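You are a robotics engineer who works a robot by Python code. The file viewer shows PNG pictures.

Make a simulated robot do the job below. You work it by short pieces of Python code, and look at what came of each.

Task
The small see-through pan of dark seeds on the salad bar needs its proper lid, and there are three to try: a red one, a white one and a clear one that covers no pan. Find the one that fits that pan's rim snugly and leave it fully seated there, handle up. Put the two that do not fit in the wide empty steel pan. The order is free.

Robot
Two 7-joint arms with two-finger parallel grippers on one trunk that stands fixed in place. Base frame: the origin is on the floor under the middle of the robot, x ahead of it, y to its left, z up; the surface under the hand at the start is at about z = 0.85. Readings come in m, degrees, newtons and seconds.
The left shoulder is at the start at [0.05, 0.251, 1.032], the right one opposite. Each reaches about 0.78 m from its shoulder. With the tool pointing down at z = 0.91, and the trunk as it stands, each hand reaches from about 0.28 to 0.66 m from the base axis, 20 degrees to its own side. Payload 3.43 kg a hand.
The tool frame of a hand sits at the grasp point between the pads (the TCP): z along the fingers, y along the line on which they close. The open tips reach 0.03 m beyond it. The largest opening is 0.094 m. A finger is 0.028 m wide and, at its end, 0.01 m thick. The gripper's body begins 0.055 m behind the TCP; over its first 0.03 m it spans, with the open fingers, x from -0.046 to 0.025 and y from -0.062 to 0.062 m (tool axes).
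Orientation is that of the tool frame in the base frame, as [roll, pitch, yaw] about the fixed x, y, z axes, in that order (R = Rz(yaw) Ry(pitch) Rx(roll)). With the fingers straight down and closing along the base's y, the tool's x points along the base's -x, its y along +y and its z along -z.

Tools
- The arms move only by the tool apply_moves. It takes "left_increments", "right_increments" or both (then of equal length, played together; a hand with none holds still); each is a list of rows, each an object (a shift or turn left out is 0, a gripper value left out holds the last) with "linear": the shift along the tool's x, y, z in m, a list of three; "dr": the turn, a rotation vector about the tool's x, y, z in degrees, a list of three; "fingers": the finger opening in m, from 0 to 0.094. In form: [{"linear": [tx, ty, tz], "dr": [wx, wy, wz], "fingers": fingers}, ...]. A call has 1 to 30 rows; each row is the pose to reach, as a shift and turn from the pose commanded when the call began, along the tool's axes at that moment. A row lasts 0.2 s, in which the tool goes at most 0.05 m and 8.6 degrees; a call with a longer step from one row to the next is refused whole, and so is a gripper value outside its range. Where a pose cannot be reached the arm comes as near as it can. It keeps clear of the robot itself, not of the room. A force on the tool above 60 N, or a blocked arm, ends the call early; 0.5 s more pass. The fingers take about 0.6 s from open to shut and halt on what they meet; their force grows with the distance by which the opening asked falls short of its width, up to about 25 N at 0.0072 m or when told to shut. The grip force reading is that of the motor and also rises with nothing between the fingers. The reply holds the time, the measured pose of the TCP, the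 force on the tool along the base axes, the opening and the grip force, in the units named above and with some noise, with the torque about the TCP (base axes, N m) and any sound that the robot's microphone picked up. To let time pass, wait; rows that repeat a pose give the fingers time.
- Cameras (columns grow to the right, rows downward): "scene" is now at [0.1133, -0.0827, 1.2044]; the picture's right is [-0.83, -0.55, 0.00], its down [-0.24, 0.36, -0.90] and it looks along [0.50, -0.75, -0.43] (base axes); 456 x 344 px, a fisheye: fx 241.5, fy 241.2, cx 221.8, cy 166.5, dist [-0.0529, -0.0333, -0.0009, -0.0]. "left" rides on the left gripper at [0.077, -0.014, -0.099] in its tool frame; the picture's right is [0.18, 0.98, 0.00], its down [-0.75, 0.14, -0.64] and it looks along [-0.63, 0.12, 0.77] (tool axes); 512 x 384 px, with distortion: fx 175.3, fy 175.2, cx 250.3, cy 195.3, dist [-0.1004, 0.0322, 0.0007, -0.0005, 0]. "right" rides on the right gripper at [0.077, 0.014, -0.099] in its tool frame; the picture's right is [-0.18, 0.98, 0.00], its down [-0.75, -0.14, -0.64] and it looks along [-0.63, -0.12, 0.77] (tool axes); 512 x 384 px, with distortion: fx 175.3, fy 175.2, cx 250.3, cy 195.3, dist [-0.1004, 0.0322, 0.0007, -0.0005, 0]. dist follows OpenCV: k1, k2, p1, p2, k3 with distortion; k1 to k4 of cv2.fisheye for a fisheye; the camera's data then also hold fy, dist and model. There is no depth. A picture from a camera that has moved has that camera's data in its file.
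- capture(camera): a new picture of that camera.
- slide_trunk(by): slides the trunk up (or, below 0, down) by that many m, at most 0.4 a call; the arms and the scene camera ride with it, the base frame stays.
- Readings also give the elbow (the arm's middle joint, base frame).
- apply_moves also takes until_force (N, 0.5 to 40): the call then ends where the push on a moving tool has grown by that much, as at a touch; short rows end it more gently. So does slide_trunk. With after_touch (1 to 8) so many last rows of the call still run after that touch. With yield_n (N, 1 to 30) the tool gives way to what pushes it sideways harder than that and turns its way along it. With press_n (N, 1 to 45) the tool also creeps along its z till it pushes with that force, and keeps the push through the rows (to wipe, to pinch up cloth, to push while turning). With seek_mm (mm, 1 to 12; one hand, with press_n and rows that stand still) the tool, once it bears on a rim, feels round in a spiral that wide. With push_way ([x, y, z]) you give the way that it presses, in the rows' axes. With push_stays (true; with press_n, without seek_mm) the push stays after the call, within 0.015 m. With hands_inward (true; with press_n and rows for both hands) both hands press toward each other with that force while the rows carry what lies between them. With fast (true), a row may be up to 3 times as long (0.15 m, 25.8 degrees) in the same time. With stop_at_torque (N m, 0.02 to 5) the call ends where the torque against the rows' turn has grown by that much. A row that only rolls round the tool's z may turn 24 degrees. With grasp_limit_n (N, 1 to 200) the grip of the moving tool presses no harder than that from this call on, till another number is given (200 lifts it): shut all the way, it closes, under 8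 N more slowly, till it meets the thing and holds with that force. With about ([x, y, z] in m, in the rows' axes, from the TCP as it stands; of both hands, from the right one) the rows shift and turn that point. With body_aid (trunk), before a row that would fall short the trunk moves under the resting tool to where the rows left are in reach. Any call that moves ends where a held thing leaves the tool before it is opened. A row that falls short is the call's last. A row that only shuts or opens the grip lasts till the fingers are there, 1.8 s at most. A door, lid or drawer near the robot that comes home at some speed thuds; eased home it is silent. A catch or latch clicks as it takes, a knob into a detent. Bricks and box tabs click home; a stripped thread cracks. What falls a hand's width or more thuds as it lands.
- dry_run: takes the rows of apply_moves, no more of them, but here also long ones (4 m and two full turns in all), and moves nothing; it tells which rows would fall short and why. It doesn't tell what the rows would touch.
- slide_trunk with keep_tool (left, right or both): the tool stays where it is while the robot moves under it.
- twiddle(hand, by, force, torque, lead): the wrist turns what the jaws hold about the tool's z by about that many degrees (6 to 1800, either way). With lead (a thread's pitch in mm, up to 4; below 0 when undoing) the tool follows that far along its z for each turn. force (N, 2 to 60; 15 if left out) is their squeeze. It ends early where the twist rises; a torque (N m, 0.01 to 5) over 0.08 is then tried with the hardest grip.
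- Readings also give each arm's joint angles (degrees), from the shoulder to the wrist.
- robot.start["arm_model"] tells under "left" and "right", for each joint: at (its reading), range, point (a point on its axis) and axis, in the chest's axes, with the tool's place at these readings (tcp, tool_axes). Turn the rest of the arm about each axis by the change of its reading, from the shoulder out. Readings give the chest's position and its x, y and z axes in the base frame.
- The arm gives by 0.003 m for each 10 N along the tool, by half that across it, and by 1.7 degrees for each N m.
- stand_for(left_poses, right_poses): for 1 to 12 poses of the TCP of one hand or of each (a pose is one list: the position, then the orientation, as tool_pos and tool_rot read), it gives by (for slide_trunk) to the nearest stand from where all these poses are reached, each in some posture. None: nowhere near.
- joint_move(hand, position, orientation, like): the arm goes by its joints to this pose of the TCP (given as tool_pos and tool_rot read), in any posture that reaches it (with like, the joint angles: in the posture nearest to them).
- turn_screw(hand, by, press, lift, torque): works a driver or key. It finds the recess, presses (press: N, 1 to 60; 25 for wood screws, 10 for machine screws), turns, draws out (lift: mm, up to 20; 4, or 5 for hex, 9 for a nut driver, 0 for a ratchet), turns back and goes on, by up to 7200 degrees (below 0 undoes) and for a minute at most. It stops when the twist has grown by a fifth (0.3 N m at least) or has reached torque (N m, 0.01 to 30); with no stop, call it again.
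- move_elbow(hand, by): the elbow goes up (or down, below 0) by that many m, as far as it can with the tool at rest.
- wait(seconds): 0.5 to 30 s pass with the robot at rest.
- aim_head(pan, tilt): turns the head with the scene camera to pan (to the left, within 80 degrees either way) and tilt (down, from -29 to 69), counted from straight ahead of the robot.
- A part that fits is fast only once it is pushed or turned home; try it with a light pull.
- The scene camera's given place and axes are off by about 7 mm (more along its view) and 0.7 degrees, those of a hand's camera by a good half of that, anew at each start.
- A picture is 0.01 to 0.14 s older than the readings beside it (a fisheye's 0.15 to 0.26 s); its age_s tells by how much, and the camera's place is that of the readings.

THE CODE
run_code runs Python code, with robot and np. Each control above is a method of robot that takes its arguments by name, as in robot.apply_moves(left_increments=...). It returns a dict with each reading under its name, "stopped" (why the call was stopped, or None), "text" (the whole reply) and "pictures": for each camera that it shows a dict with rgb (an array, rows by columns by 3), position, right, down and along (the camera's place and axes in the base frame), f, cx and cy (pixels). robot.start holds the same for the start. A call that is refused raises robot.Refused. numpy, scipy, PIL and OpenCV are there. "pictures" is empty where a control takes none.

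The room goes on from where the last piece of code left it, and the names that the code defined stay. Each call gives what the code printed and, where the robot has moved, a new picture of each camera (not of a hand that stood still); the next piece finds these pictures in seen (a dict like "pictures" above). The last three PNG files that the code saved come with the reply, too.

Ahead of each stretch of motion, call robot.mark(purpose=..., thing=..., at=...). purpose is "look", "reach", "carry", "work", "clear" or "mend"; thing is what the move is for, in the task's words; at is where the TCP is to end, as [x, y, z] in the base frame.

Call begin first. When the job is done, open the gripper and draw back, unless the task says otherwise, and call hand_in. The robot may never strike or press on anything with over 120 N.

Request:
begin()

```text
The code runs in /workdir/runs/start0.
t: 0.0
left_tool_pos: [0.404, -0.0189, 1.1123]
left_tool_rot: [-179.9, 0.1, -179.9]
left_force: [-0.1, -0.2, -0.3]
left_moment: [0.0, 0.01, 0.0]
left_grip_width: 0.0941
left_grasp_force: 0.0
left_joint angles: [122.2, -0.8, -81.3, 62.9, -63.4, 110.4, -108.8]
left_elbow: [0.2989, 0.2258, 1.1915]
right_tool_pos: [0.3641, -0.3967, 1.1016]
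right_tool_rot: [180.0, 0.1, -179.9]
right_force: [-0.4, 0.5, 0.1]
right_moment: [0.0, 0.01, 0.0]
right_grip_width: 0.0939
right_grasp_force: 0.1
right_joint angles: [-8.2, 129.3, 27.3, 92.7, -49.5, 101.3, -160.6]
right_elbow: [0.0972, -0.4773, 1.2223]
trunk travel left (down, up): [-0.247, 0.185]
chest position: [-0.0004, -0.0003, 1.032]
chest axes: [[1.0, 0.0, 0.0], [0.0, 1.0, 0.0], [0.0, 0.0, 1.0]]
head pan, tilt: [-56.4, 25.7]
at 0 s; pictures: scene, right, left
```

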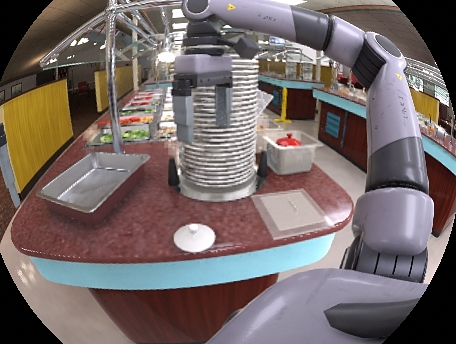

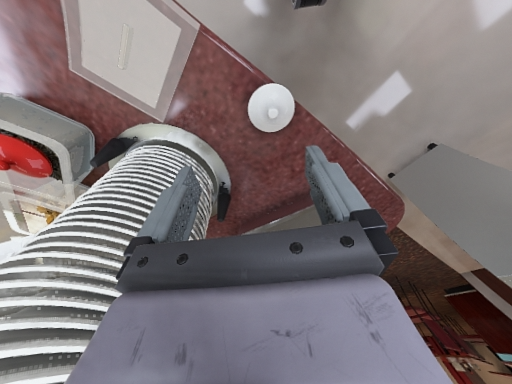

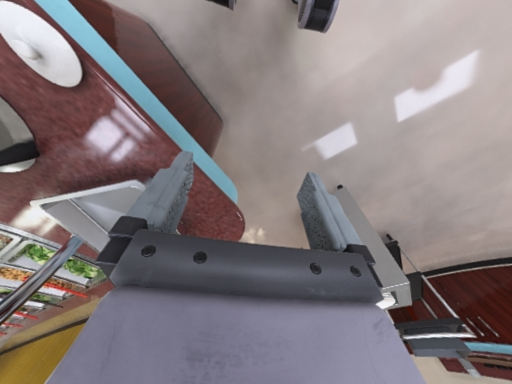

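```python
import cv2, json
from PIL import Image
S=robot.start
print(S.keys())
for k,v in S['pictures'].items():
    print(k,{a:(b if a!='rgb' else b.shape) for a,b in v.items()})
print(S['arm_model'])
def save(p,name,sc=3,crop=None):
    im=p['rgb'] if isinstance(p,dict) else p
    if crop: im=im[crop[1]:crop[3],crop[0]:crop[2]]
    im=cv2.resize(np.ascontiguousarray(im),None,fx=sc,fy=sc,interpolation=cv2.INTER_CUBIC)
    Image.fromarray(im).save(name)
for k in ['scene','right','left']: save(S['pictures'][k],k+'0.png')
print([m for m in dir(robot) if not m.startswith('_')])
```

```text
dict_keys(['stopped', 'text', 't', 'left_tool_pos', 'left_tool_rot', 'left_force', 'left_moment', 'left_grip_width', 'left_grasp_force', 'left_joint angles', 'left_elbow', 'right_tool_pos', 'right_tool_rot', 'right_force', 'right_moment', 'right_grip_width', 'right_grasp_force', 'right_joint angles', 'right_elbow', 'trunk travel left (down, up)', 'chest position', 'chest axes', 'head pan, tilt', 'pictures', 'arm_model'])
scene {'position': array([ 0.1133, -0.0827,  1.2044]), 'right': array([-0.833 , -0.5533,  0.    ]), 'down': array([-0.2403,  0.3617, -0.9008]), 'along': array([ 0.4984, -0.7503, -0.4342]), 'f': 241.5, 'cx': 221.8, 'cy': 166.5, 'fy': 241.2, 'dist': array([-0.0529, -0.0333, -0.0009, -0.    ]), 'model': 'fisheye', 'age_s': 0.188, 'rgb': (344, 456, 3)}
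right {'position': array([ 0.2855, -0.3824,  1.2015]), 'right': array([ 1.838e-01,  9.830e-01, -5.000e-04]), 'down': array([ 0.7533, -0.1404,  0.6424]), 'along': array([ 0.6314, -0.1185, -0.7663]), 'f': 175.3, 'cx': 250.3, 'cy': 195.3, 'fy': 175.2, 'dist': array([-0.1004,  0.0322,  0.0007, -0.0005,  0.    ]), 'model': 'radial', 'age_s': 0.045, 'rgb': (384, 512, 3)}
left {'position': array([ 0.3259, -0.0342,  1.21  ]), 'right': array([-0.1859,  0.9825,  0.0022]), 'down': array([0.7542, 0.1412, 0.6412]), 'along': array([ 0.6298,  0.1209, -0.7673]), 'f': 175.3, 'cx': 250.3, 'cy': 195.3, 'fy': 175.2, 'dist': array([-0.1004,  0.0322,  0.0007, -0.0005,  0.    ]), 'model': 'radial', 'age_s': 0.014, 'rgb': (384, 512, 3)}
{'left': {'at': [122.19, -0.83, -81.34, 62.93, -63.4, 110.41, -108.81], 'range': [[-66.0, 170.0], [-23.0, 147.0], [-147.0, 147.0], [2.0, 144.0], [-164.0, 164.0], [-115.0, 115.0], [-172.0, 172.0]], 'point': [[0.05, 0.1867, 0.0], [0.05, 0.2511, 0.0], [0.1256, 0.2499, 0.0476], [0.3, 0.2271, 0.1609], [0.3438, 0.1541, 0.2015], [0.4031, -0.0196, 0.2698], [0.4032, -0.0196, 0.2148]], 'axis': [[0.0, -1.0, 0.0], [-0.5327, 0.0, 0.8463], [-0.8462, 0.0144, -0.5326], [0.5247, -0.1506, -0.8378], [-0.3029, 0.8868, -0.3491], [0.9463, 0.3233, 0.0001], [-0.0002, 0.0002, 1.0]], 'slides': [False, False, False, False, False, False, False], 'tcp': [0.4032, -0.0196, 0.0798], 'tool_axes': [[-1.0, -0.0009, -0.0002], [-0.0009, 1.0, -0.0002], [0.0002, -0.0002, -1.0]]}, 'right': {'at': [-8.17, 129.33, 27.32, 92.66, -49.49, 101.31, -160.55], 'range': [[-66.0, 170.0], [-23.0, 147.0], [-147.0, 147.0], [2.0, 144.0], [-164.0, 164.0], [-115.0, 115.0], [-172.0, 172.0]], 'point': [[0.05, -0.1867, 0.0], [0.05, -0.2511, 0.0], [0.058, -0.3202, 0.056], [0.0954, -0.4755, 0.1912], [0.1833, -0.4606, 0.222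], [0.3644, -0.3967, 0.2603], [0.3644, -0.3967, 0.2053]], 'axis': [[0.0, -1.0, 0.0], [-0.9898, 0.0, 0.1421], [0.0901, -0.7735, 0.6273], [-0.3566, 0.5631, 0.7455], [0.9247, 0.3264, 0.1957], [-0.3329, 0.943, 0.0], [-0.0004, -0.0002, -1.0]], 'slides': [False, False, False, False, False, False, False], 'tcp': [0.3643, -0.3967, 0.0703], 'tool_axes': [[-1.0, 0.0001, 0.0004], [0.0001, 1.0, -0.0002], [-0.0004, -0.0002, -1.0]]}}
['Refused', 'start']
at 0 s; pictures: scene0.png, right0.png, left0.png
```

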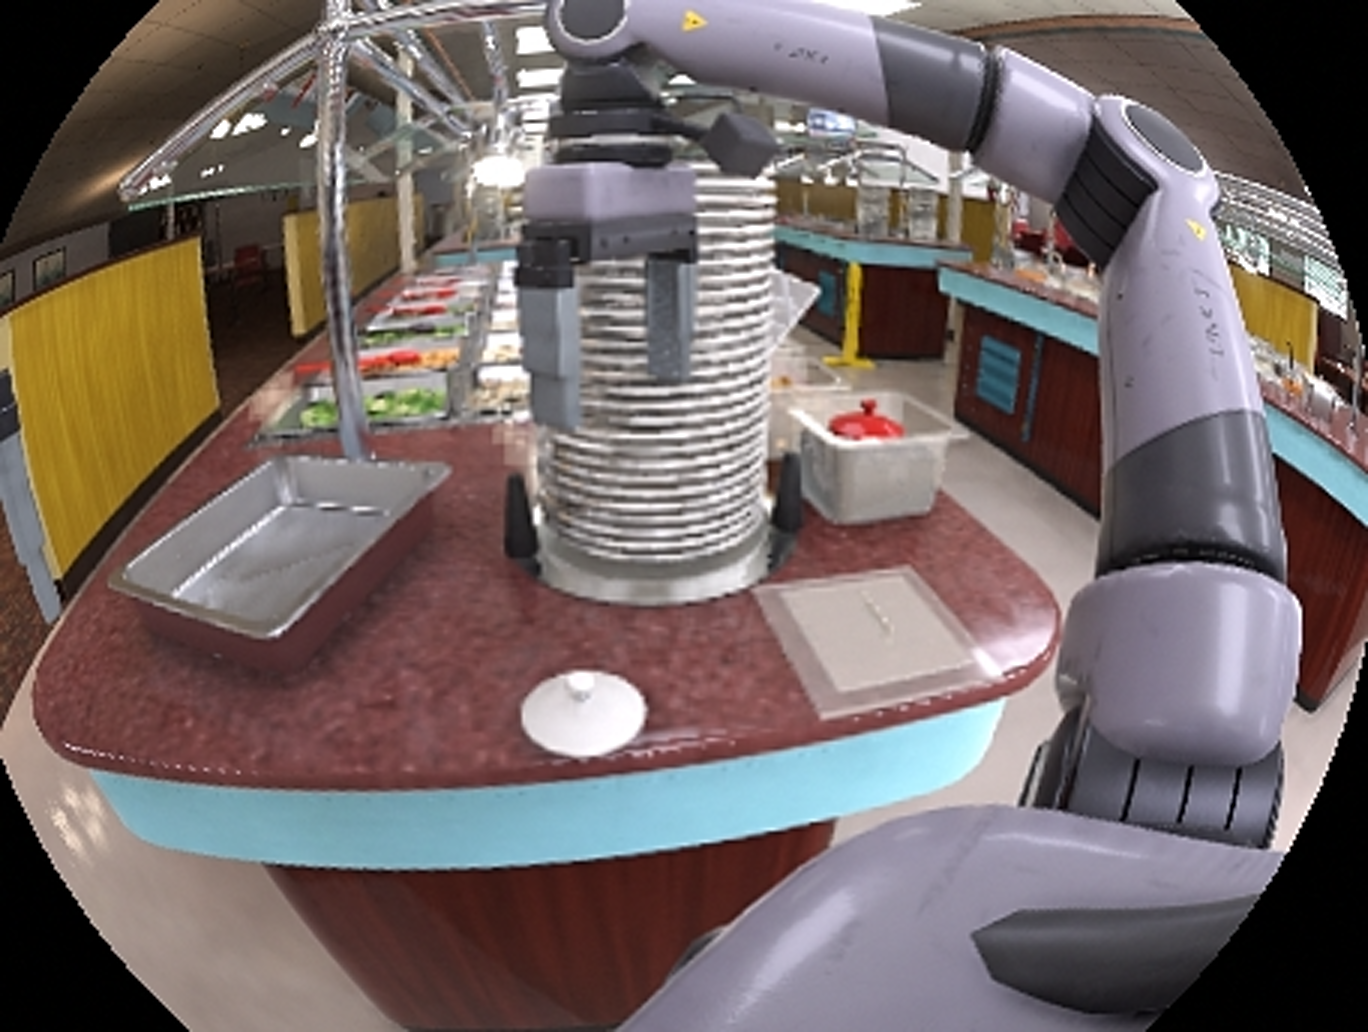

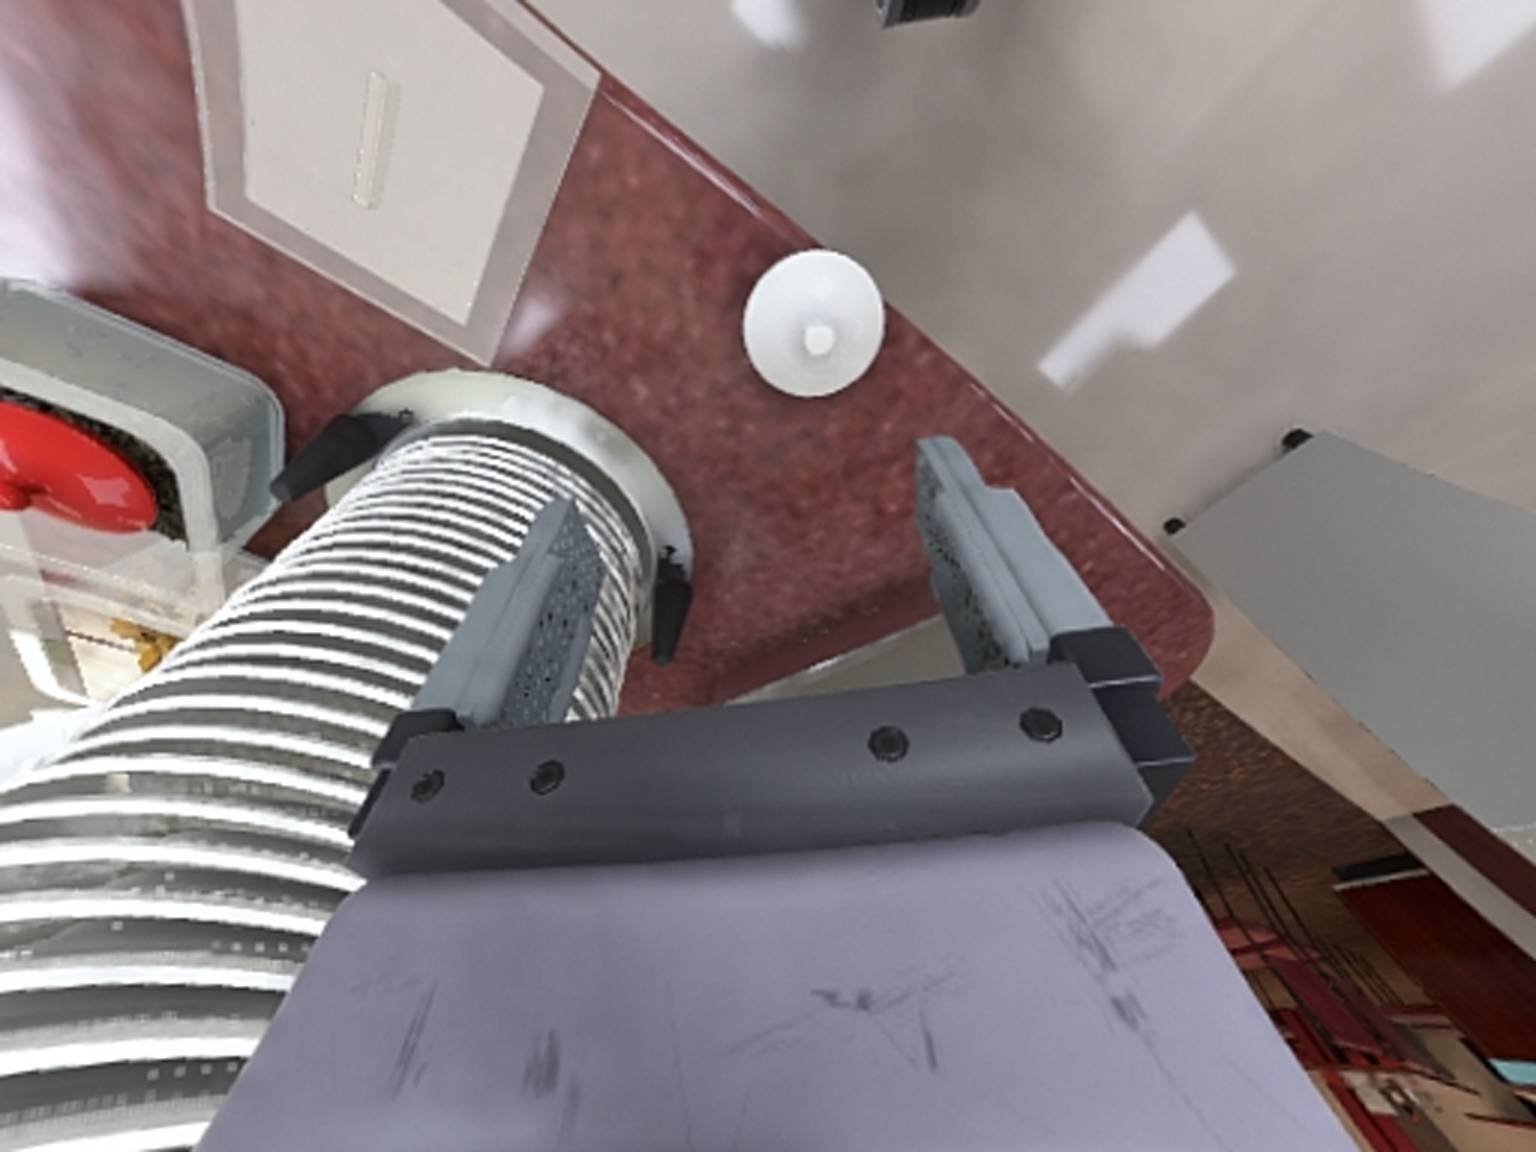

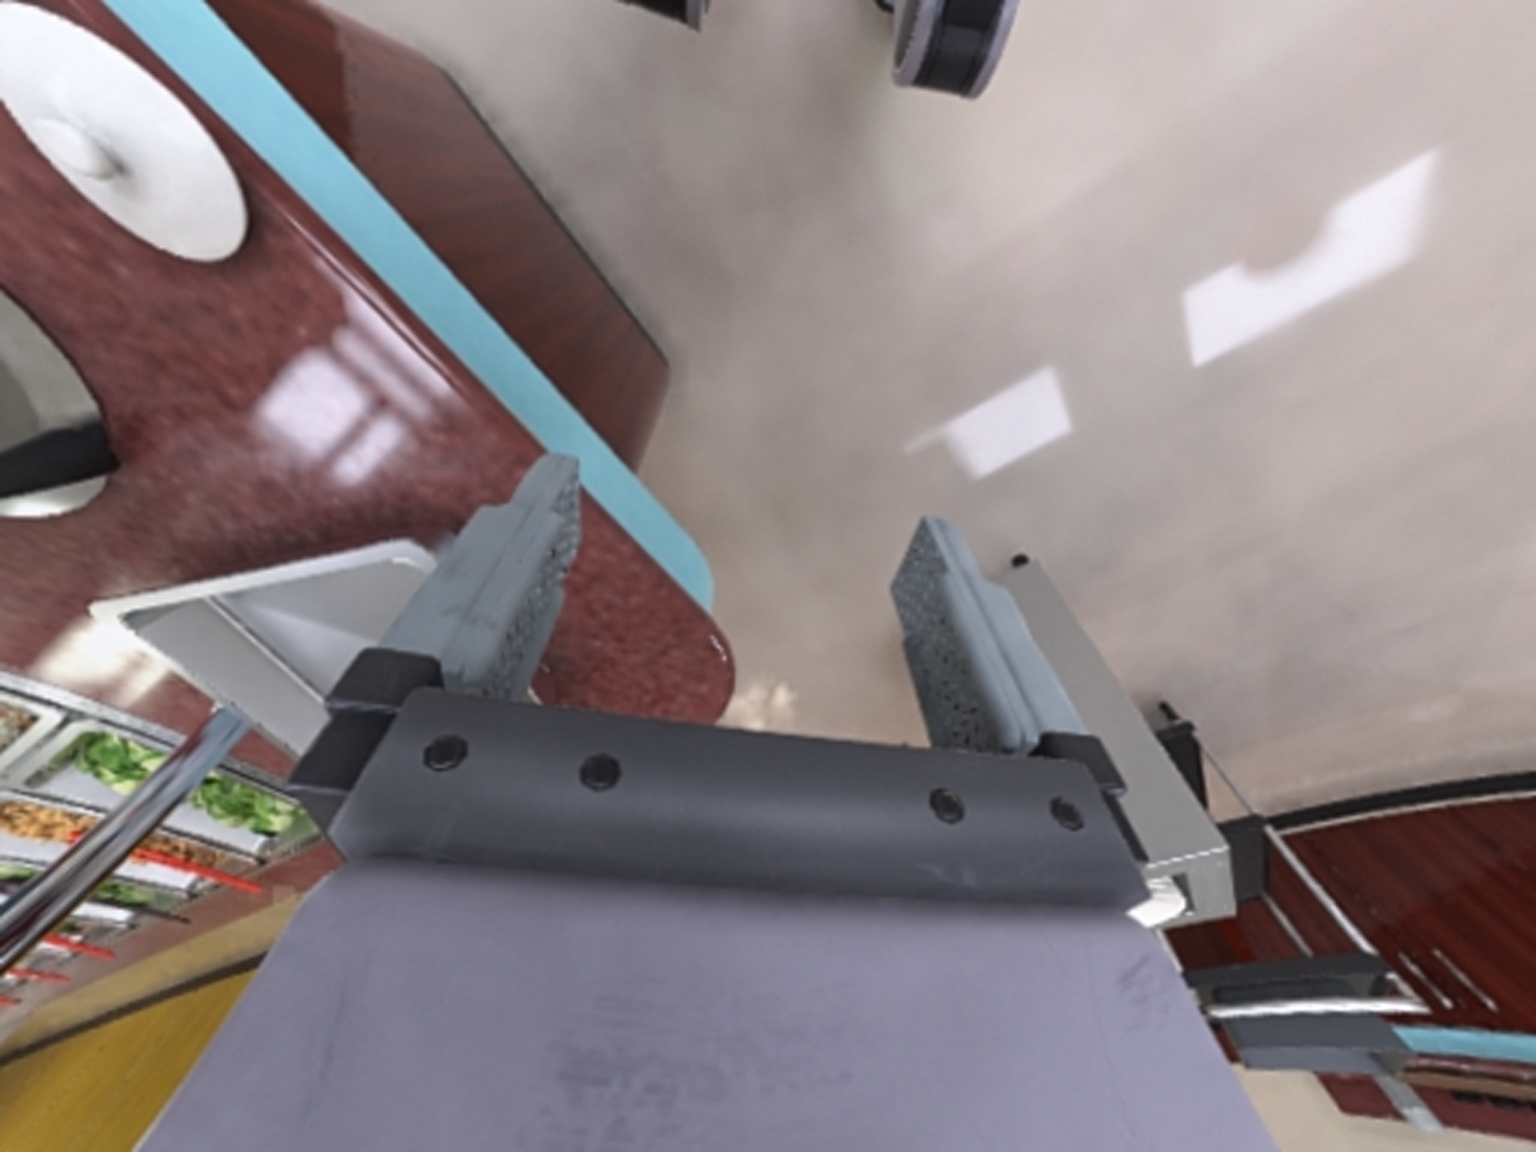

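```python
from scipy.spatial.transform import Rotation as Rot, Slerp
np.set_printoptions(precision=4,suppress=True,linewidth=160)
def Kof(p): return np.array([[p['f'],0,p['cx']],[0,p['fy'],p['cy']],[0,0,1.]])
def Rof(p):
    M=np.stack([p['right'],p['down'],p['along']],1); u,s,v=np.linalg.svd(M); return u@v
def ray(p,uv):
    uv=np.array(uv,float).reshape(-1,1,2)
    if p['model']=='fisheye': n=cv2.fisheye.undistortPoints(uv,Kof(p),np.array(p['dist'],float))
    else: n=cv2.undistortPointsIter(uv,Kof(p),np.array(p['dist'],float),None,None,(cv2.TERM_CRITERIA_COUNT|cv2.TERM_CRITERIA_EPS,200,1e-10))
    n=n.reshape(-1,2); d=np.c_[n,np.ones(len(n))]@Rof(p).T
    return d/np.linalg.norm(d,axis=1,keepdims=True)
def proj(p,X):
    X=(np.array(X,float).reshape(-1,3)-p['position'])@Rof(p)
    if p['model']=='fisheye': uv,_=cv2.fisheye.projectPoints(X.reshape(-1,1,3),np.zeros(3),np.zeros(3),Kof(p),np.array(p['dist'],float))
    else: uv,_=cv2.projectPoints(X.reshape(-1,1,3),np.zeros(3),np.zeros(3),Kof(p),np.array(p['dist'],float))
    uv=uv.reshape(-1,2); uv[X[:,2]<=0.005]=-1000
    return uv
def onz(p,uv,z):
    d=ray(p,uv); return p['position']+d*((z-p['position'][2])/d[:,2:3])
def tri(obs):
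    A=np.zeros((3,3));b=np.zeros(3)
    for p,uv in obs:
        d=ray(p,uv)[0];M=np.eye(3)-np.outer(d,d);A+=M;b+=M@p['position']
    X=np.linalg.solve(A,b)
    return X,[np.round(proj(p,X)[0]-uv,1) for p,uv in obs]
def ortho(p,z,xr,yr,res=0.001,grid=0.05):
    # picture: up = +x, left = +y
    xs=np.arange(xr[1],xr[0],-res); ys=np.arange(yr[1],yr[0],-res)
    Xg,Yg=np.meshgrid(xs,ys,indexing='ij')
    uv=proj(p,np.c_[Xg.ravel(),Yg.ravel(),np.full(Xg.size,z)]).astype(np.float32)
    im=cv2.remap(p['rgb'],uv[:,0].reshape(Xg.shape),uv[:,1].reshape(Xg.shape),cv2.INTER_CUBIC)
    if grid:
        ov=im.copy()
        for x in np.arange(np.ceil(xr[0]/grid)*grid,xr[1],grid):
            r=int(round((xr[1]-x)/res)); cv2.line(ov,(0,r),(im.shape[1],r),(0,255,255),1); cv2.putText(im,'x%.2f'%x,(2,r-2),0,0.4,(255,255,0),1);cv2.putText(ov,'x%.2f'%x,(2,r-2),0,0.4,(255,255,0),1)
        for y in np.arange(np.ceil(yr[0]/grid)*grid,yr[1],grid):
            c=int(round((yr[1]-y)/res)); cv2.line(ov,(c,0),(c,im.shape[0]),(0,255,255),1); cv2.putText(im,'%.2f'%y,(c+2,12),0,0.4,(255,255,0),1);cv2.putText(ov,'%.2f'%y,(c+2,12),0,0.4,(255,255,0),1)
        im=cv2.addWeighted(im,0.7,ov,0.3,0)
    return im
def avg(cam,n=6):
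    ps=[robot.capture(camera=cam)['pictures'][cam] for _ in range(n)]
    p=dict(ps[-1]); p['rgb']=np.mean([q['rgb'].astype(float) for q in ps],0).round().astype(np.uint8)
    for k in ['position','right','down','along']: p[k]=np.mean([q[k] for q in ps],0)
    return p
s0,r0,l0=[S['pictures'][k] for k in ['scene','right','left']]
c=lambda u,v,sc=3:((u+.5)/sc-.5,(v+.5)/sc-.5)
print('white knob',tri([(s0,c(579,680)),(r0,c(818,341)),(l0,c(57,143))]))
print('clear corner',tri([(s0,c(752,588)),(r0,c(490,366))]))
print('clear corner',tri([(s0,c(823,719)),(r0,c(602,74))]))
print('clear corner',tri([(s0,c(909,566)),(r0,c(207,208))]))
print('red knob',tri([(s0,c(869,404)),(r0,c(0,497))]))
print('steel corner',tri([(s0,c(452,465)),(l0,c(90,608))]))
Image.fromarray(ortho(s0,0.85,(-0.1,1.0),(-1.1,0.1))).save('a.png')
Image.fromarray(ortho(r0,0.85,(-0.1,1.0),(-1.1,0.1))).save('b.png')
save(s0,'c.png',9,(235,80,365,250))
```

```text
white knob (array([ 0.3744, -0.3622,  0.8863]), [array([-1.6,  0.2]), array([-1. ,  1.8]), array([-3.9, -5.6])])
clear corner (array([ 0.3497, -0.5688,  0.8603]), [array([-1.3,  0.1]), array([-1.6, -1.3])])
clear corner (array([ 0.2288, -0.4501,  0.8534]), [array([-1.8,  0.3]), array([-2.1, -2.8])])
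clear corner (array([ 0.238 , -0.6878,  0.8562]), [array([-1.2,  0.5]), array([-3.6, -2.1])])
red knob (array([ 0.3393, -0.815 ,  0.9647]), [array([-1.6,  0.8]), array([-8.7, -1.4])])
steel corner (array([ 0.7176, -0.5535,  0.8947]), [array([-0.2,  1.1]), array([-2.2,  0.8])])
at 0 s; pictures: a.png, b.png, c.png
```

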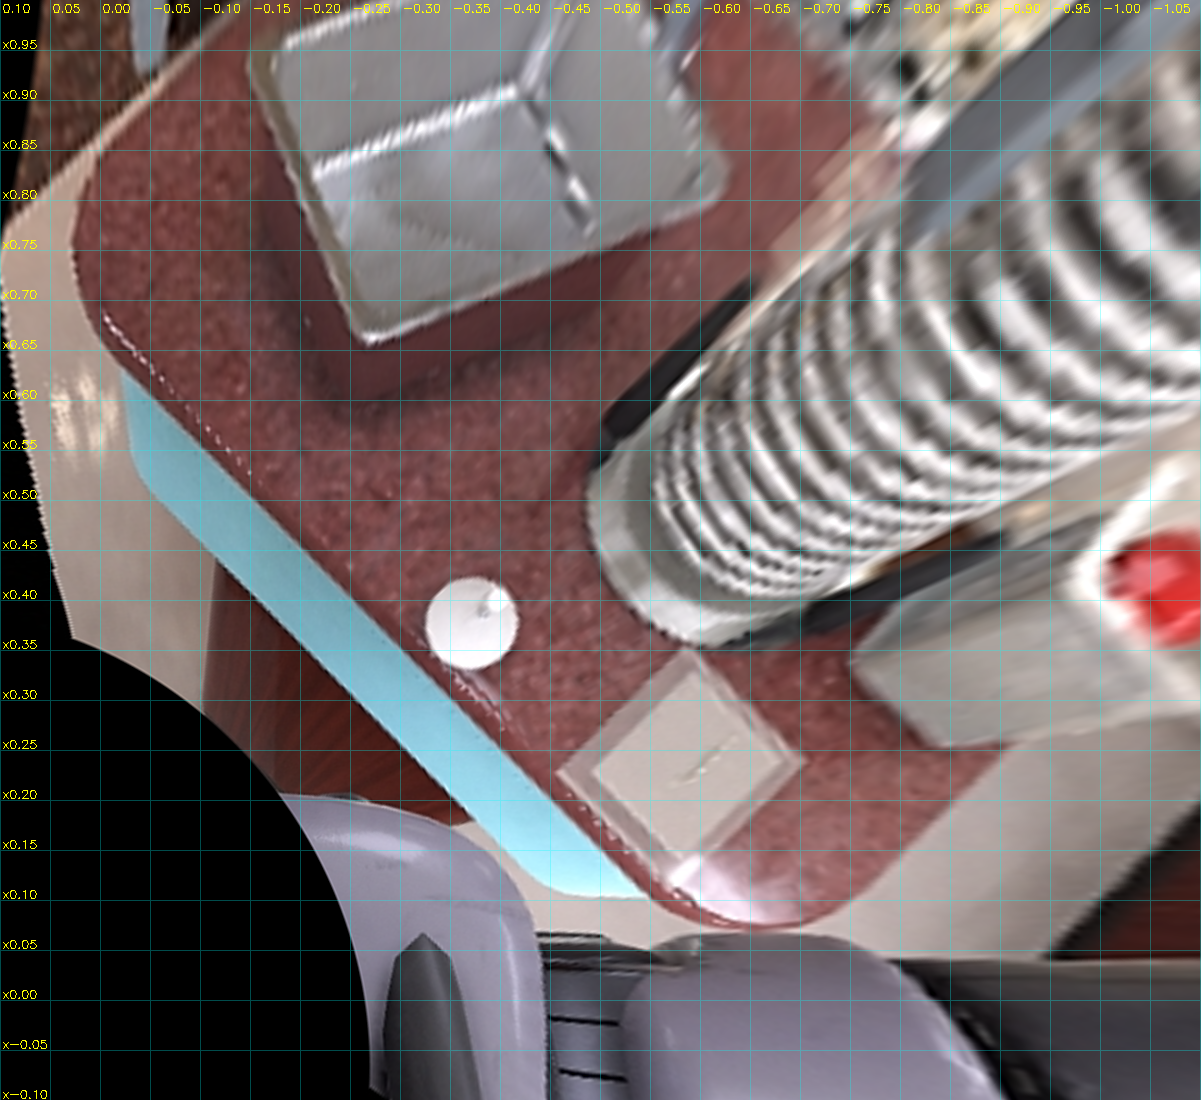

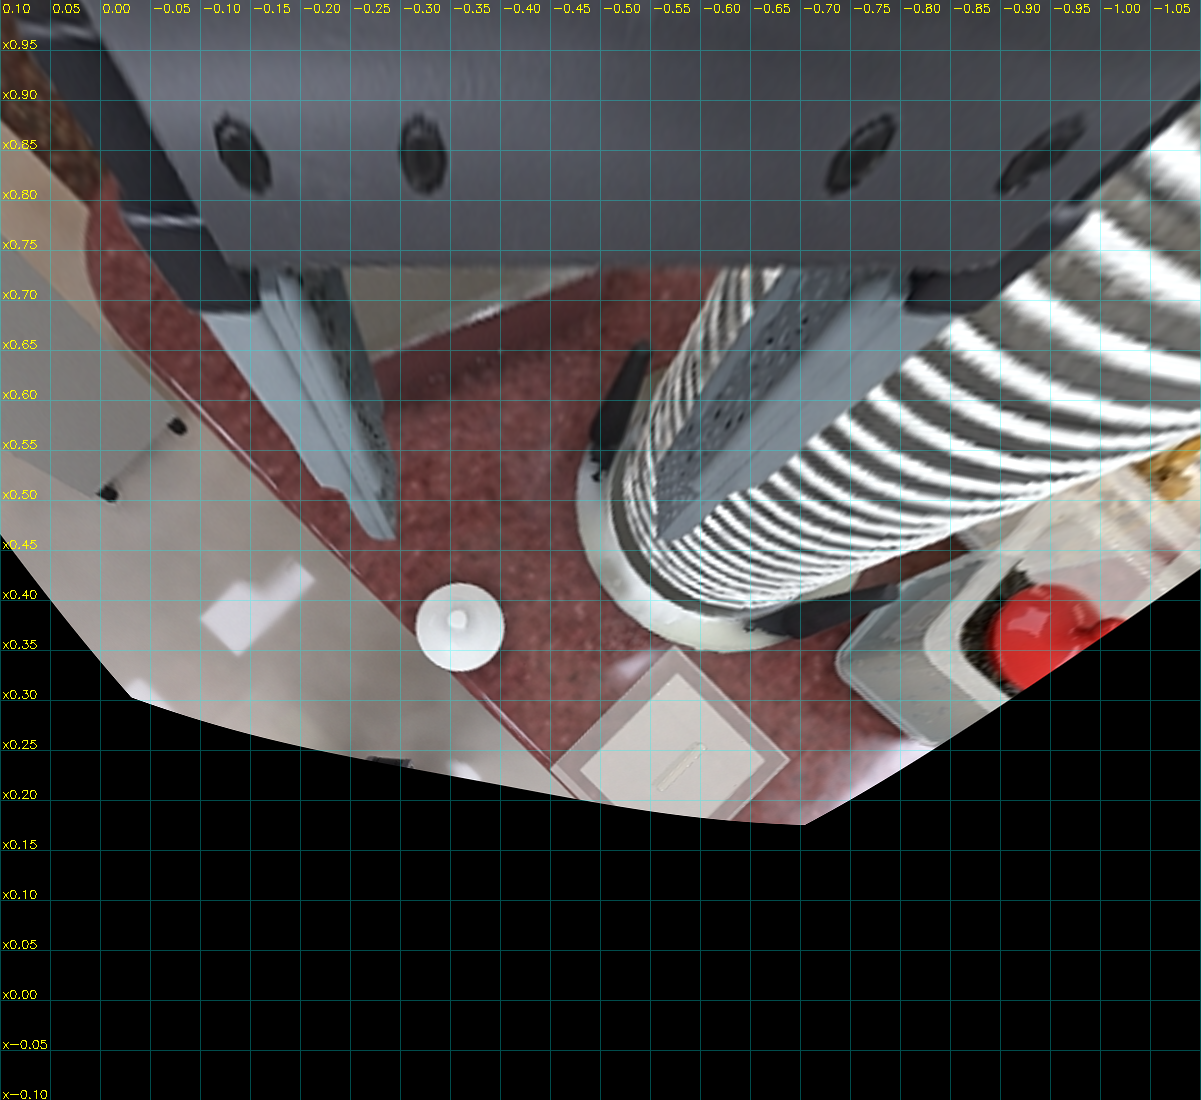

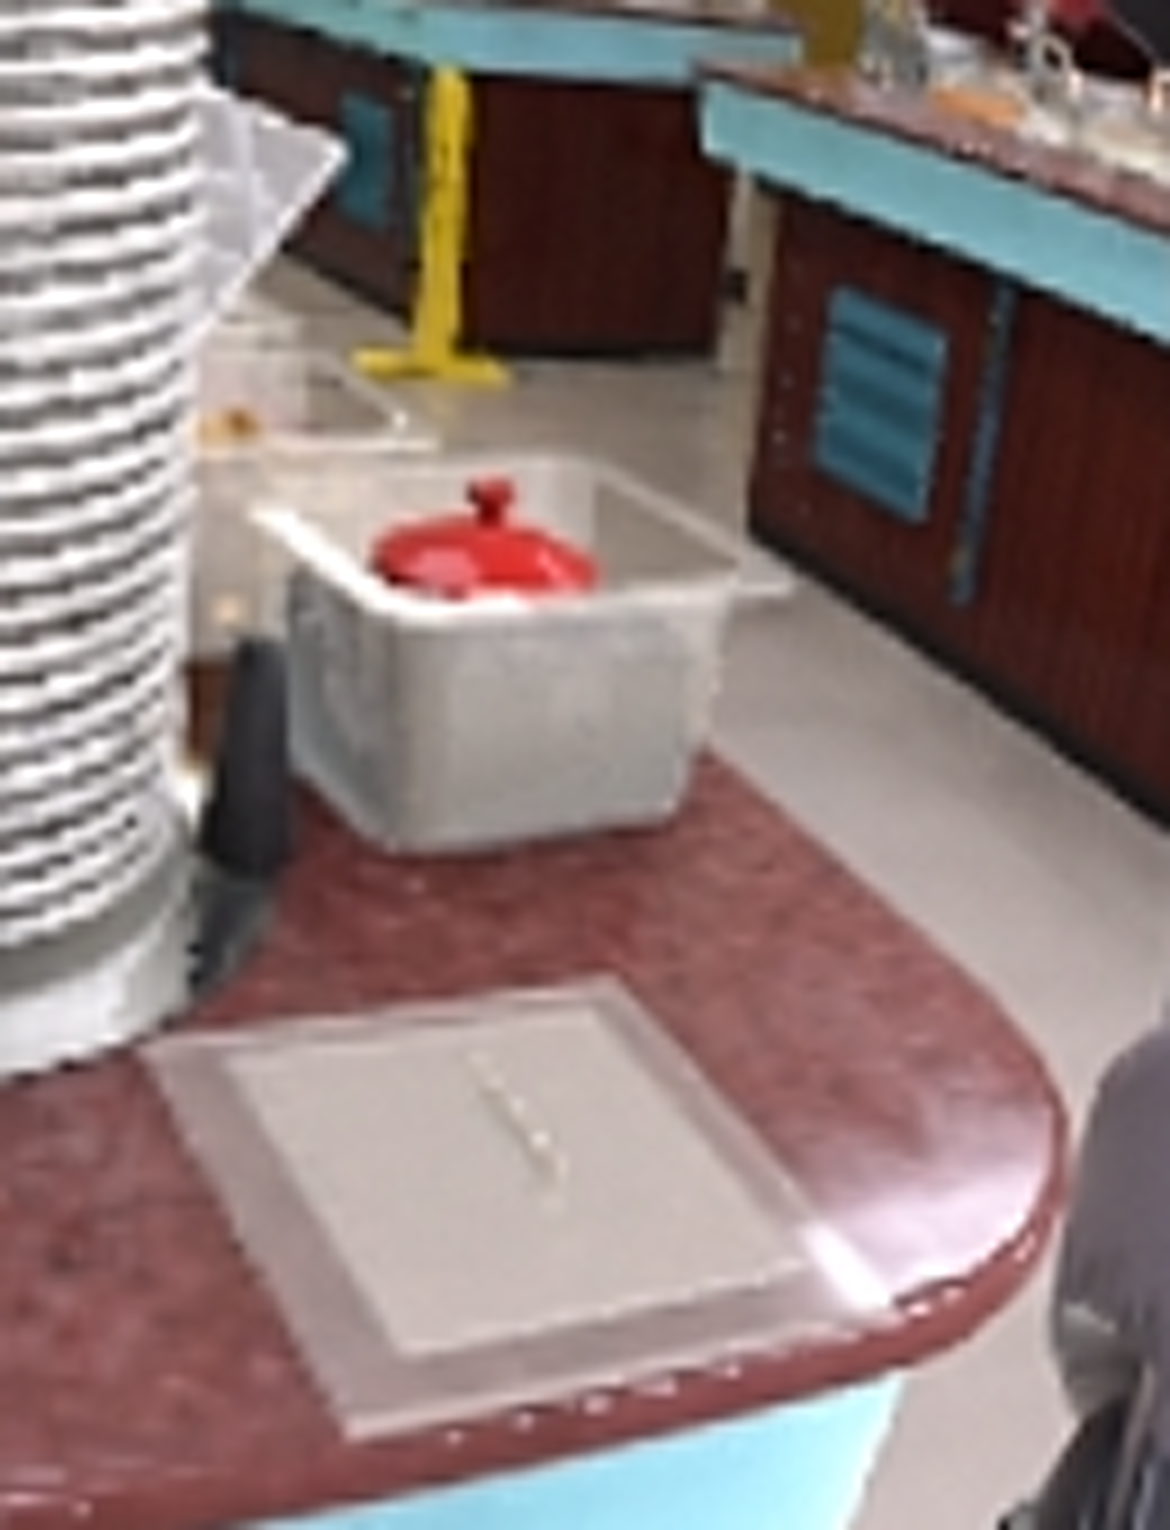

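```python
s0a=avg('scene',8); r0a=avg('right',8); l0a=avg('left',4)
save(s0a,'a.png',9,(25,135,165,235))
save(s0a,'b.png',6,(20,0,290,170))
save(r0a,'c.png',12,(235,70,310,145))
for z in [0.895,0.905,0.915]:
    P=onz(s0,[c(103,583),c(268,642),c(455,464),c(270,454)],z);print(z,P,np.linalg.norm(P-np.roll(P,1,0),axis=1))
print(onz(s0,[c(355,455),c(335,200),c(335,40),c(122,190)],0.85))
print(ray(s0,[c(355,455),c(335,200),c(335,40),c(122,190),c(770,178)]))
print(ray(l0,[c(235,720),c(10,950)]))
```

```text
0.895 [[ 0.8429 -0.1337  0.895 ]
 [ 0.5862 -0.2342  0.895 ]
 [ 0.7228 -0.5638  0.895 ]
 [ 0.9853 -0.4448  0.895 ]] [0.3422 0.2756 0.3568 0.2882]
0.905 [[ 0.8193 -0.132   0.905 ]
 [ 0.5709 -0.2293  0.905 ]
 [ 0.7031 -0.5482  0.905 ]
 [ 0.9571 -0.4331  0.905 ]] [0.3311 0.2667 0.3452 0.2789]
0.915 [[ 0.7957 -0.1304  0.915 ]
 [ 0.5557 -0.2244  0.915 ]
 [ 0.6834 -0.5327  0.915 ]
 [ 0.9289 -0.4214  0.915 ]] [0.32   0.2578 0.3337 0.2696]
[[  0.9706  -0.5746   0.85  ]
 [-32.284   18.8942   0.85  ]
 [ -1.1048   0.6241   0.85  ]
 [ -3.3442   0.6472   0.85  ]]
[[ 0.8165 -0.4684 -0.3375]
 [ 0.8628 -0.5054  0.0094]
 [ 0.8388 -0.4867  0.244 ]
 [ 0.9735 -0.2055  0.0998]
 [ 0.4316 -0.902   0.0057]]
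[[ 0.6964 -0.5948 -0.4016]
 [ 0.7541 -0.6362 -0.1631]]
at 0 s; pictures: a.png, b.png, c.png
```

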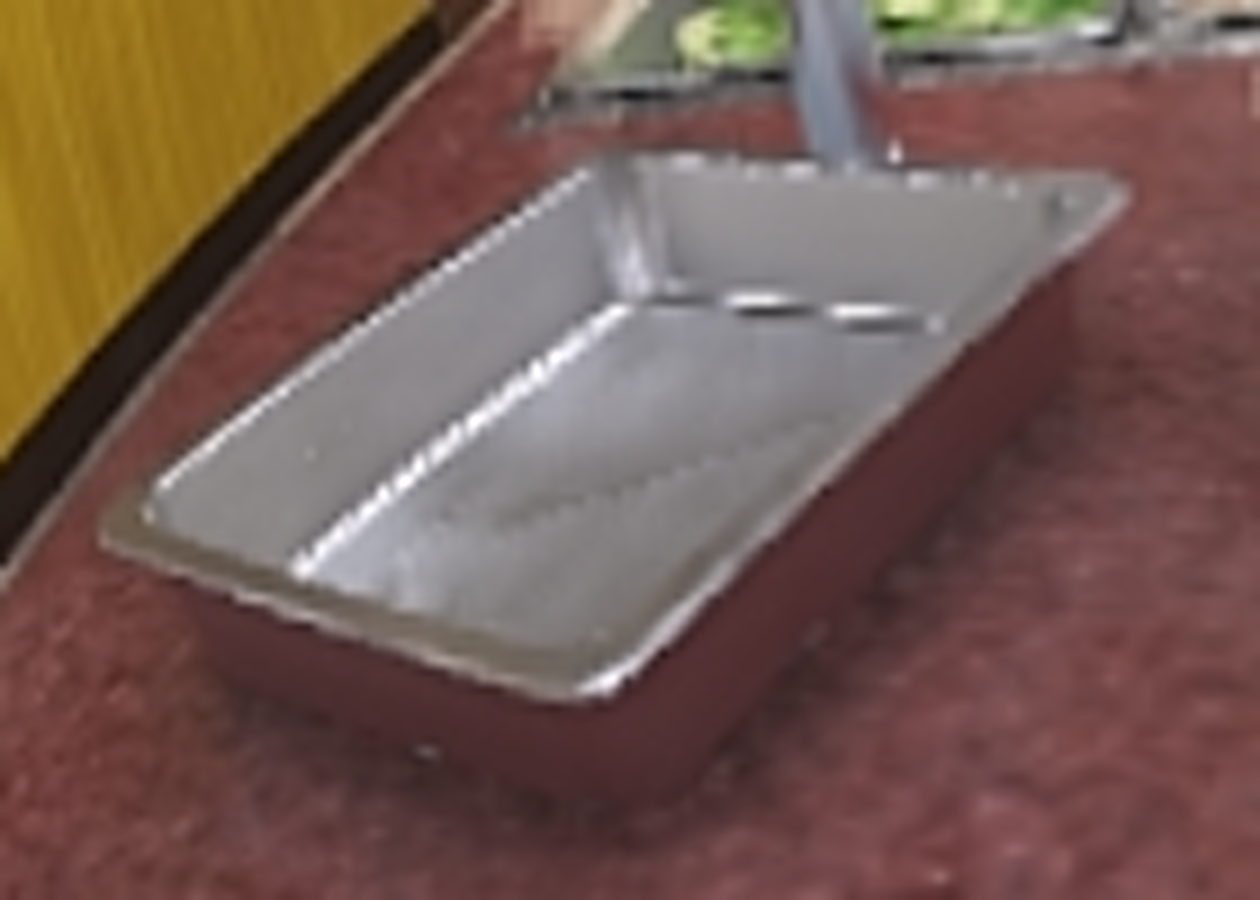

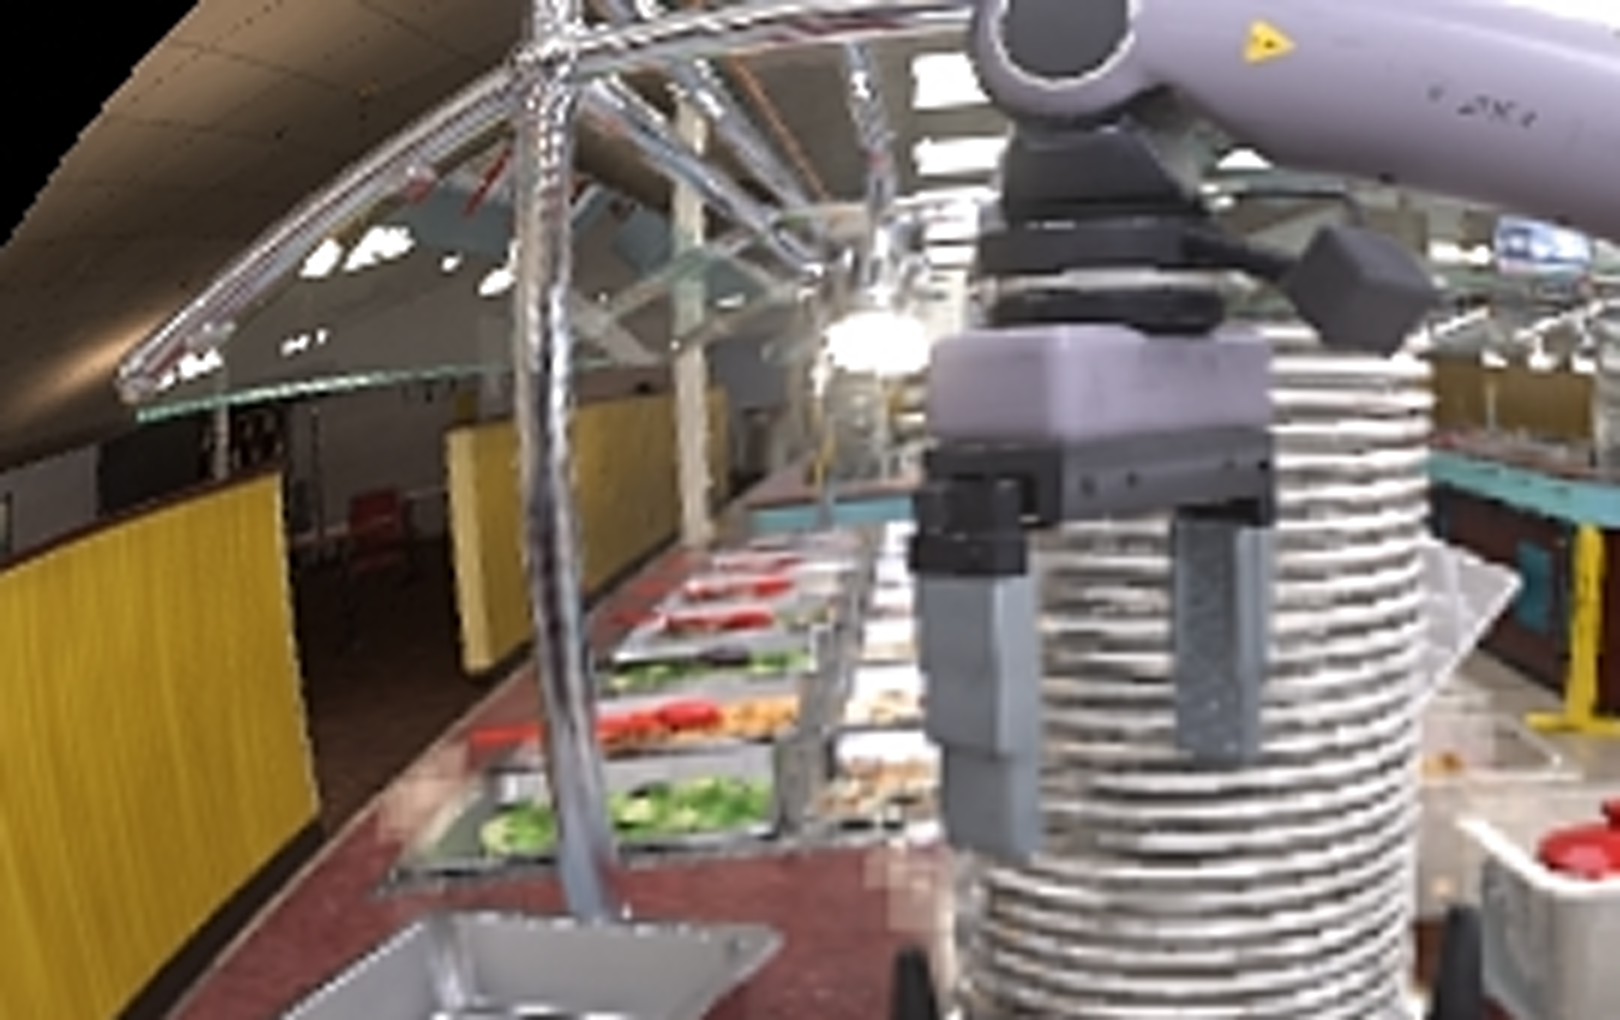

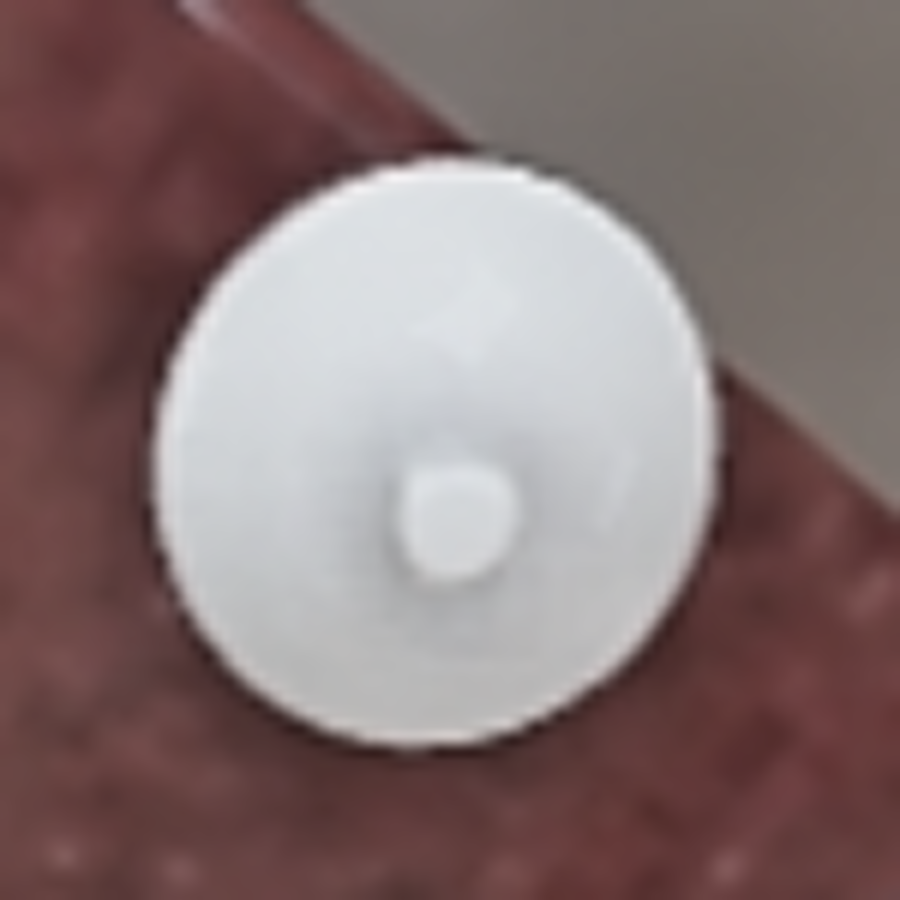

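```python
AM=S['arm_model']['right']
def fk(q,chest=(0,0,1.032)):
    T=np.eye(4);pts=[]
    for i in range(7):
        p=np.array(AM['point'][i]);a=np.array(AM['axis'][i]);a/=np.linalg.norm(a)
        pts.append(T[:3,:3]@p+T[:3,3]+chest)
        R=Rot.from_rotvec(a*np.radians(q[i]-AM['at'][i])).as_matrix()
        M=np.eye(4);M[:3,:3]=R;M[:3,3]=p-R@p;T=T@M
    return T[:3,:3]@AM['tcp']+T[:3,3]+chest,T[:3,:3]@np.array(AM['tool_axes']).T,np.array(pts)
def ori(az,tilt,roll=0):
    a,t=np.radians([az,tilt])
    z=np.array([np.sin(t)*np.cos(a),np.sin(t)*np.sin(a),-np.cos(t)]);x=np.array([np.cos(t)*np.cos(a),np.cos(t)*np.sin(a),np.sin(t)])
    return np.stack([x,np.cross(z,x),z],1)@Rot.from_euler('z',roll,degrees=True).as_matrix()
def rpy(R): return Rot.from_matrix(R).as_euler('xyz',degrees=True)
def meas(r): return np.array(r['right_tool_pos']),Rot.from_euler('xyz',r['right_tool_rot'],degrees=True).as_matrix()
from scipy.interpolate import PchipInterpolator, CubicSpline
# state: x y z az tilt roll fingers
CUR=np.array([0.3643,-0.3967,1.1023,0,0,-180,0.094])
def path(wps,v=0.035,w=8.0,ease=True,nmin=2):
    W=np.array([CUR]+[np.array(x,float) for x in wps])
    def cost(a,b): return max(np.linalg.norm(a[:3]-b[:3])/v,np.degrees(Rot.from_matrix(ori(*a[3:6]).T@ori(*b[3:6])).magnitude())/w,1e-6)
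    s=np.r_[0,np.cumsum([cost(a,b) for a,b in zip(W[:-1],W[1:])])]
    f=PchipInterpolator(s,W); ss=np.linspace(0,s[-1],400); D=f(ss)
    L=np.r_[0,np.cumsum([cost(a,b) for a,b in zip(D[:-1],D[1:])])]
    n=nmin
    while True:
        pr=np.ones(n)
        if ease:
            pr=np.minimum(pr,np.minimum(0.45+0.35*np.arange(n),0.3+0.35*np.arange(n)[::-1]))
        if pr.sum()>=L[-1]: break
        n+=1
    return f(np.interp(np.cumsum(pr)/pr.sum()*L[-1],L,ss))
def rows(P):
    R0=ori(*CUR[3:6]);out=[]
    for s in P:
        out.append(dict(linear=(R0.T@(s[:3]-CUR[:3])).round(5).tolist(),dr=np.degrees(Rot.from_matrix(R0.T@ori(*s[3:6])).as_rotvec()).round(3).tolist(),fingers=float(np.clip(round(s[6],4),0,0.094))))
    return out
def report(r):
    p,R=meas(r)
    print('t',r['t'],'stopped',r['stopped'],'pos',p,'err',p-CUR[:3],'rot err',np.degrees(Rot.from_matrix(R@ori(*CUR[3:6]).T).as_rotvec()).round(2))
    print(' F',r['right_force'],'M',r['right_moment'],'w',r['right_grip_width'],'gf',r['right_grasp_force'],'q',r['right_joint angles'],'elbow',r['right_elbow'],'chest',r.get('chest position'))
    for k in r:
        if 'sound' in k or 'heard' in k: print(k,r[k])
def go(P,**kw):
    global CUR,LAST
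    r=robot.apply_moves(right_increments=rows(P),**kw); LAST=r
    CUR=np.array(P[-1],float); report(r); return r
def dry(P): print(robot.dry_run(right_increments=rows(P))['text'])
P=path([[0.360,-0.357,0.965,-12,25,0,0.05]],w=8.3)
print(len(P)); dry(P)
for nm,pos,az,t in [('white',(0.365,-0.359,0.897),-12,25),('p1',(0.675,-0.27,0.90),-5,25),('p2',(0.705,-0.37,0.90),-10,25),('p2',(0.705,-0.37,0.90),-10,30),('p2up',(0.705,-0.37,0.99),-10,30),('red',(0.33,-0.81,0.98),-62,30),('redup',(0.33,-0.81,1.04),-62,30),('clear',(0.228,-0.565,0.885),-45,30),('clear on',(0.33,-0.815,0.98),-45,30)]:
    print(nm,t,robot.stand_for(right_poses=[list(pos)+rpy(ori(az,t)).tolist()])['text'])
```

```text
26
right hand would fall short: row 24, 25, 26 (row 24: joint 7 at its end (1 is at the shoulder); short by 0.002 m and 137.0 degrees; another posture of the arm reaches the last pose; with body_aid the robot looks for a place from which the rows are in reach)
white 25 by: 0.0
p1 25 by: 0.0
p2 25 by: None
p2 30 by: None
p2up 30 by: None
red 30 by: 0.1
redup 30 by: 0.1
clear 30 by: 0.0
clear on 30 by: 0.1
at 0 s; pictures: scene
```

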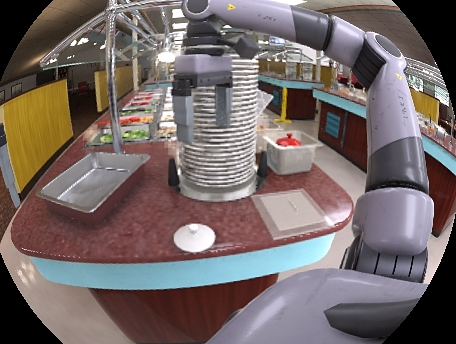

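```python
def rows(P):
    R0=ori(*CUR[3:6]);out=[];prev=np.zeros(3)
    for s in P:
        w=np.degrees(Rot.from_matrix(R0.T@ori(*s[3:6])).as_rotvec());n=np.linalg.norm(w)
        if n>1:
            w2=w*(n-360)/n
            if np.linalg.norm(w2-prev)<np.linalg.norm(w-prev): w=w2
        prev=w
        out.append(dict(linear=(R0.T@(np.array(s[:3])-CUR[:3])).round(5).tolist(),dr=w.round(3).tolist(),fingers=float(np.clip(round(s[6],4),0,0.094))))
    return out
dry(P)
pre=list(P[3::4])+[P[-1]]
for nm,pos,az,t in [('p2',(0.705,-0.37,0.90),-10,30),('p2',(0.705,-0.37,0.90),-10,33),('p2',(0.705,-0.37,0.90),-10,36),('p2up',(0.705,-0.37,0.98),-10,36),('red',(0.33,-0.81,0.98),-62,25),('red',(0.33,-0.81,0.98),-62,30),('redup',(0.33,-0.81,1.04),-62,30),('redup',(0.33,-0.81,1.04),-62,35),('clear on',(0.33,-0.815,1.0),-45,30)]:
    print(nm,t,end=' ');dry(pre+[np.array(list(pos)+[az,t,0,0.05])])
save(s0a,'a.png',12,(165,212,225,262))
save(l0a,'b.png',10,(0,0,95,95))
```

```text
every row is in reach
p2 30 right hand would fall short: row 8 (row 8: joint 1, 2 at its end (1 is at the shoulder); short by 0.042 m and 1.0 degrees; another posture of the arm reaches the last pose; with body_aid the robot looks for a place from which the rows are in reach)
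p2 33 right hand would fall short: row 8 (row 8: joint 1, 2 at its end (1 is at the shoulder); short by 0.035 m and 1.0 degrees; another posture of the arm reaches the last pose; with body_aid the robot looks for a place from which the rows are in reach)
p2 36 right hand would fall short: row 8 (row 8: joint 1, 2 at its end (1 is at the shoulder); short by 0.029 m and 1.0 degrees; another posture of the arm reaches the last pose; with body_aid the robot looks for a place from which the rows are in reach)
p2up 36 right hand would fall short: row 8 (row 8: joint 1, 2 at its end (1 is at the shoulder); short by 0.021 m and 1.0 degrees; another posture of the arm reaches the last pose; with body_aid the robot looks for a place from which the rows are in reach)
red 25 every row is in reach
red 30 every row is in reach
redup 30 every row is in reach
redup 35 every row is in reach
clear on 30 every row is in reach
at 0 s; pictures: scene, a.png, b.png
```

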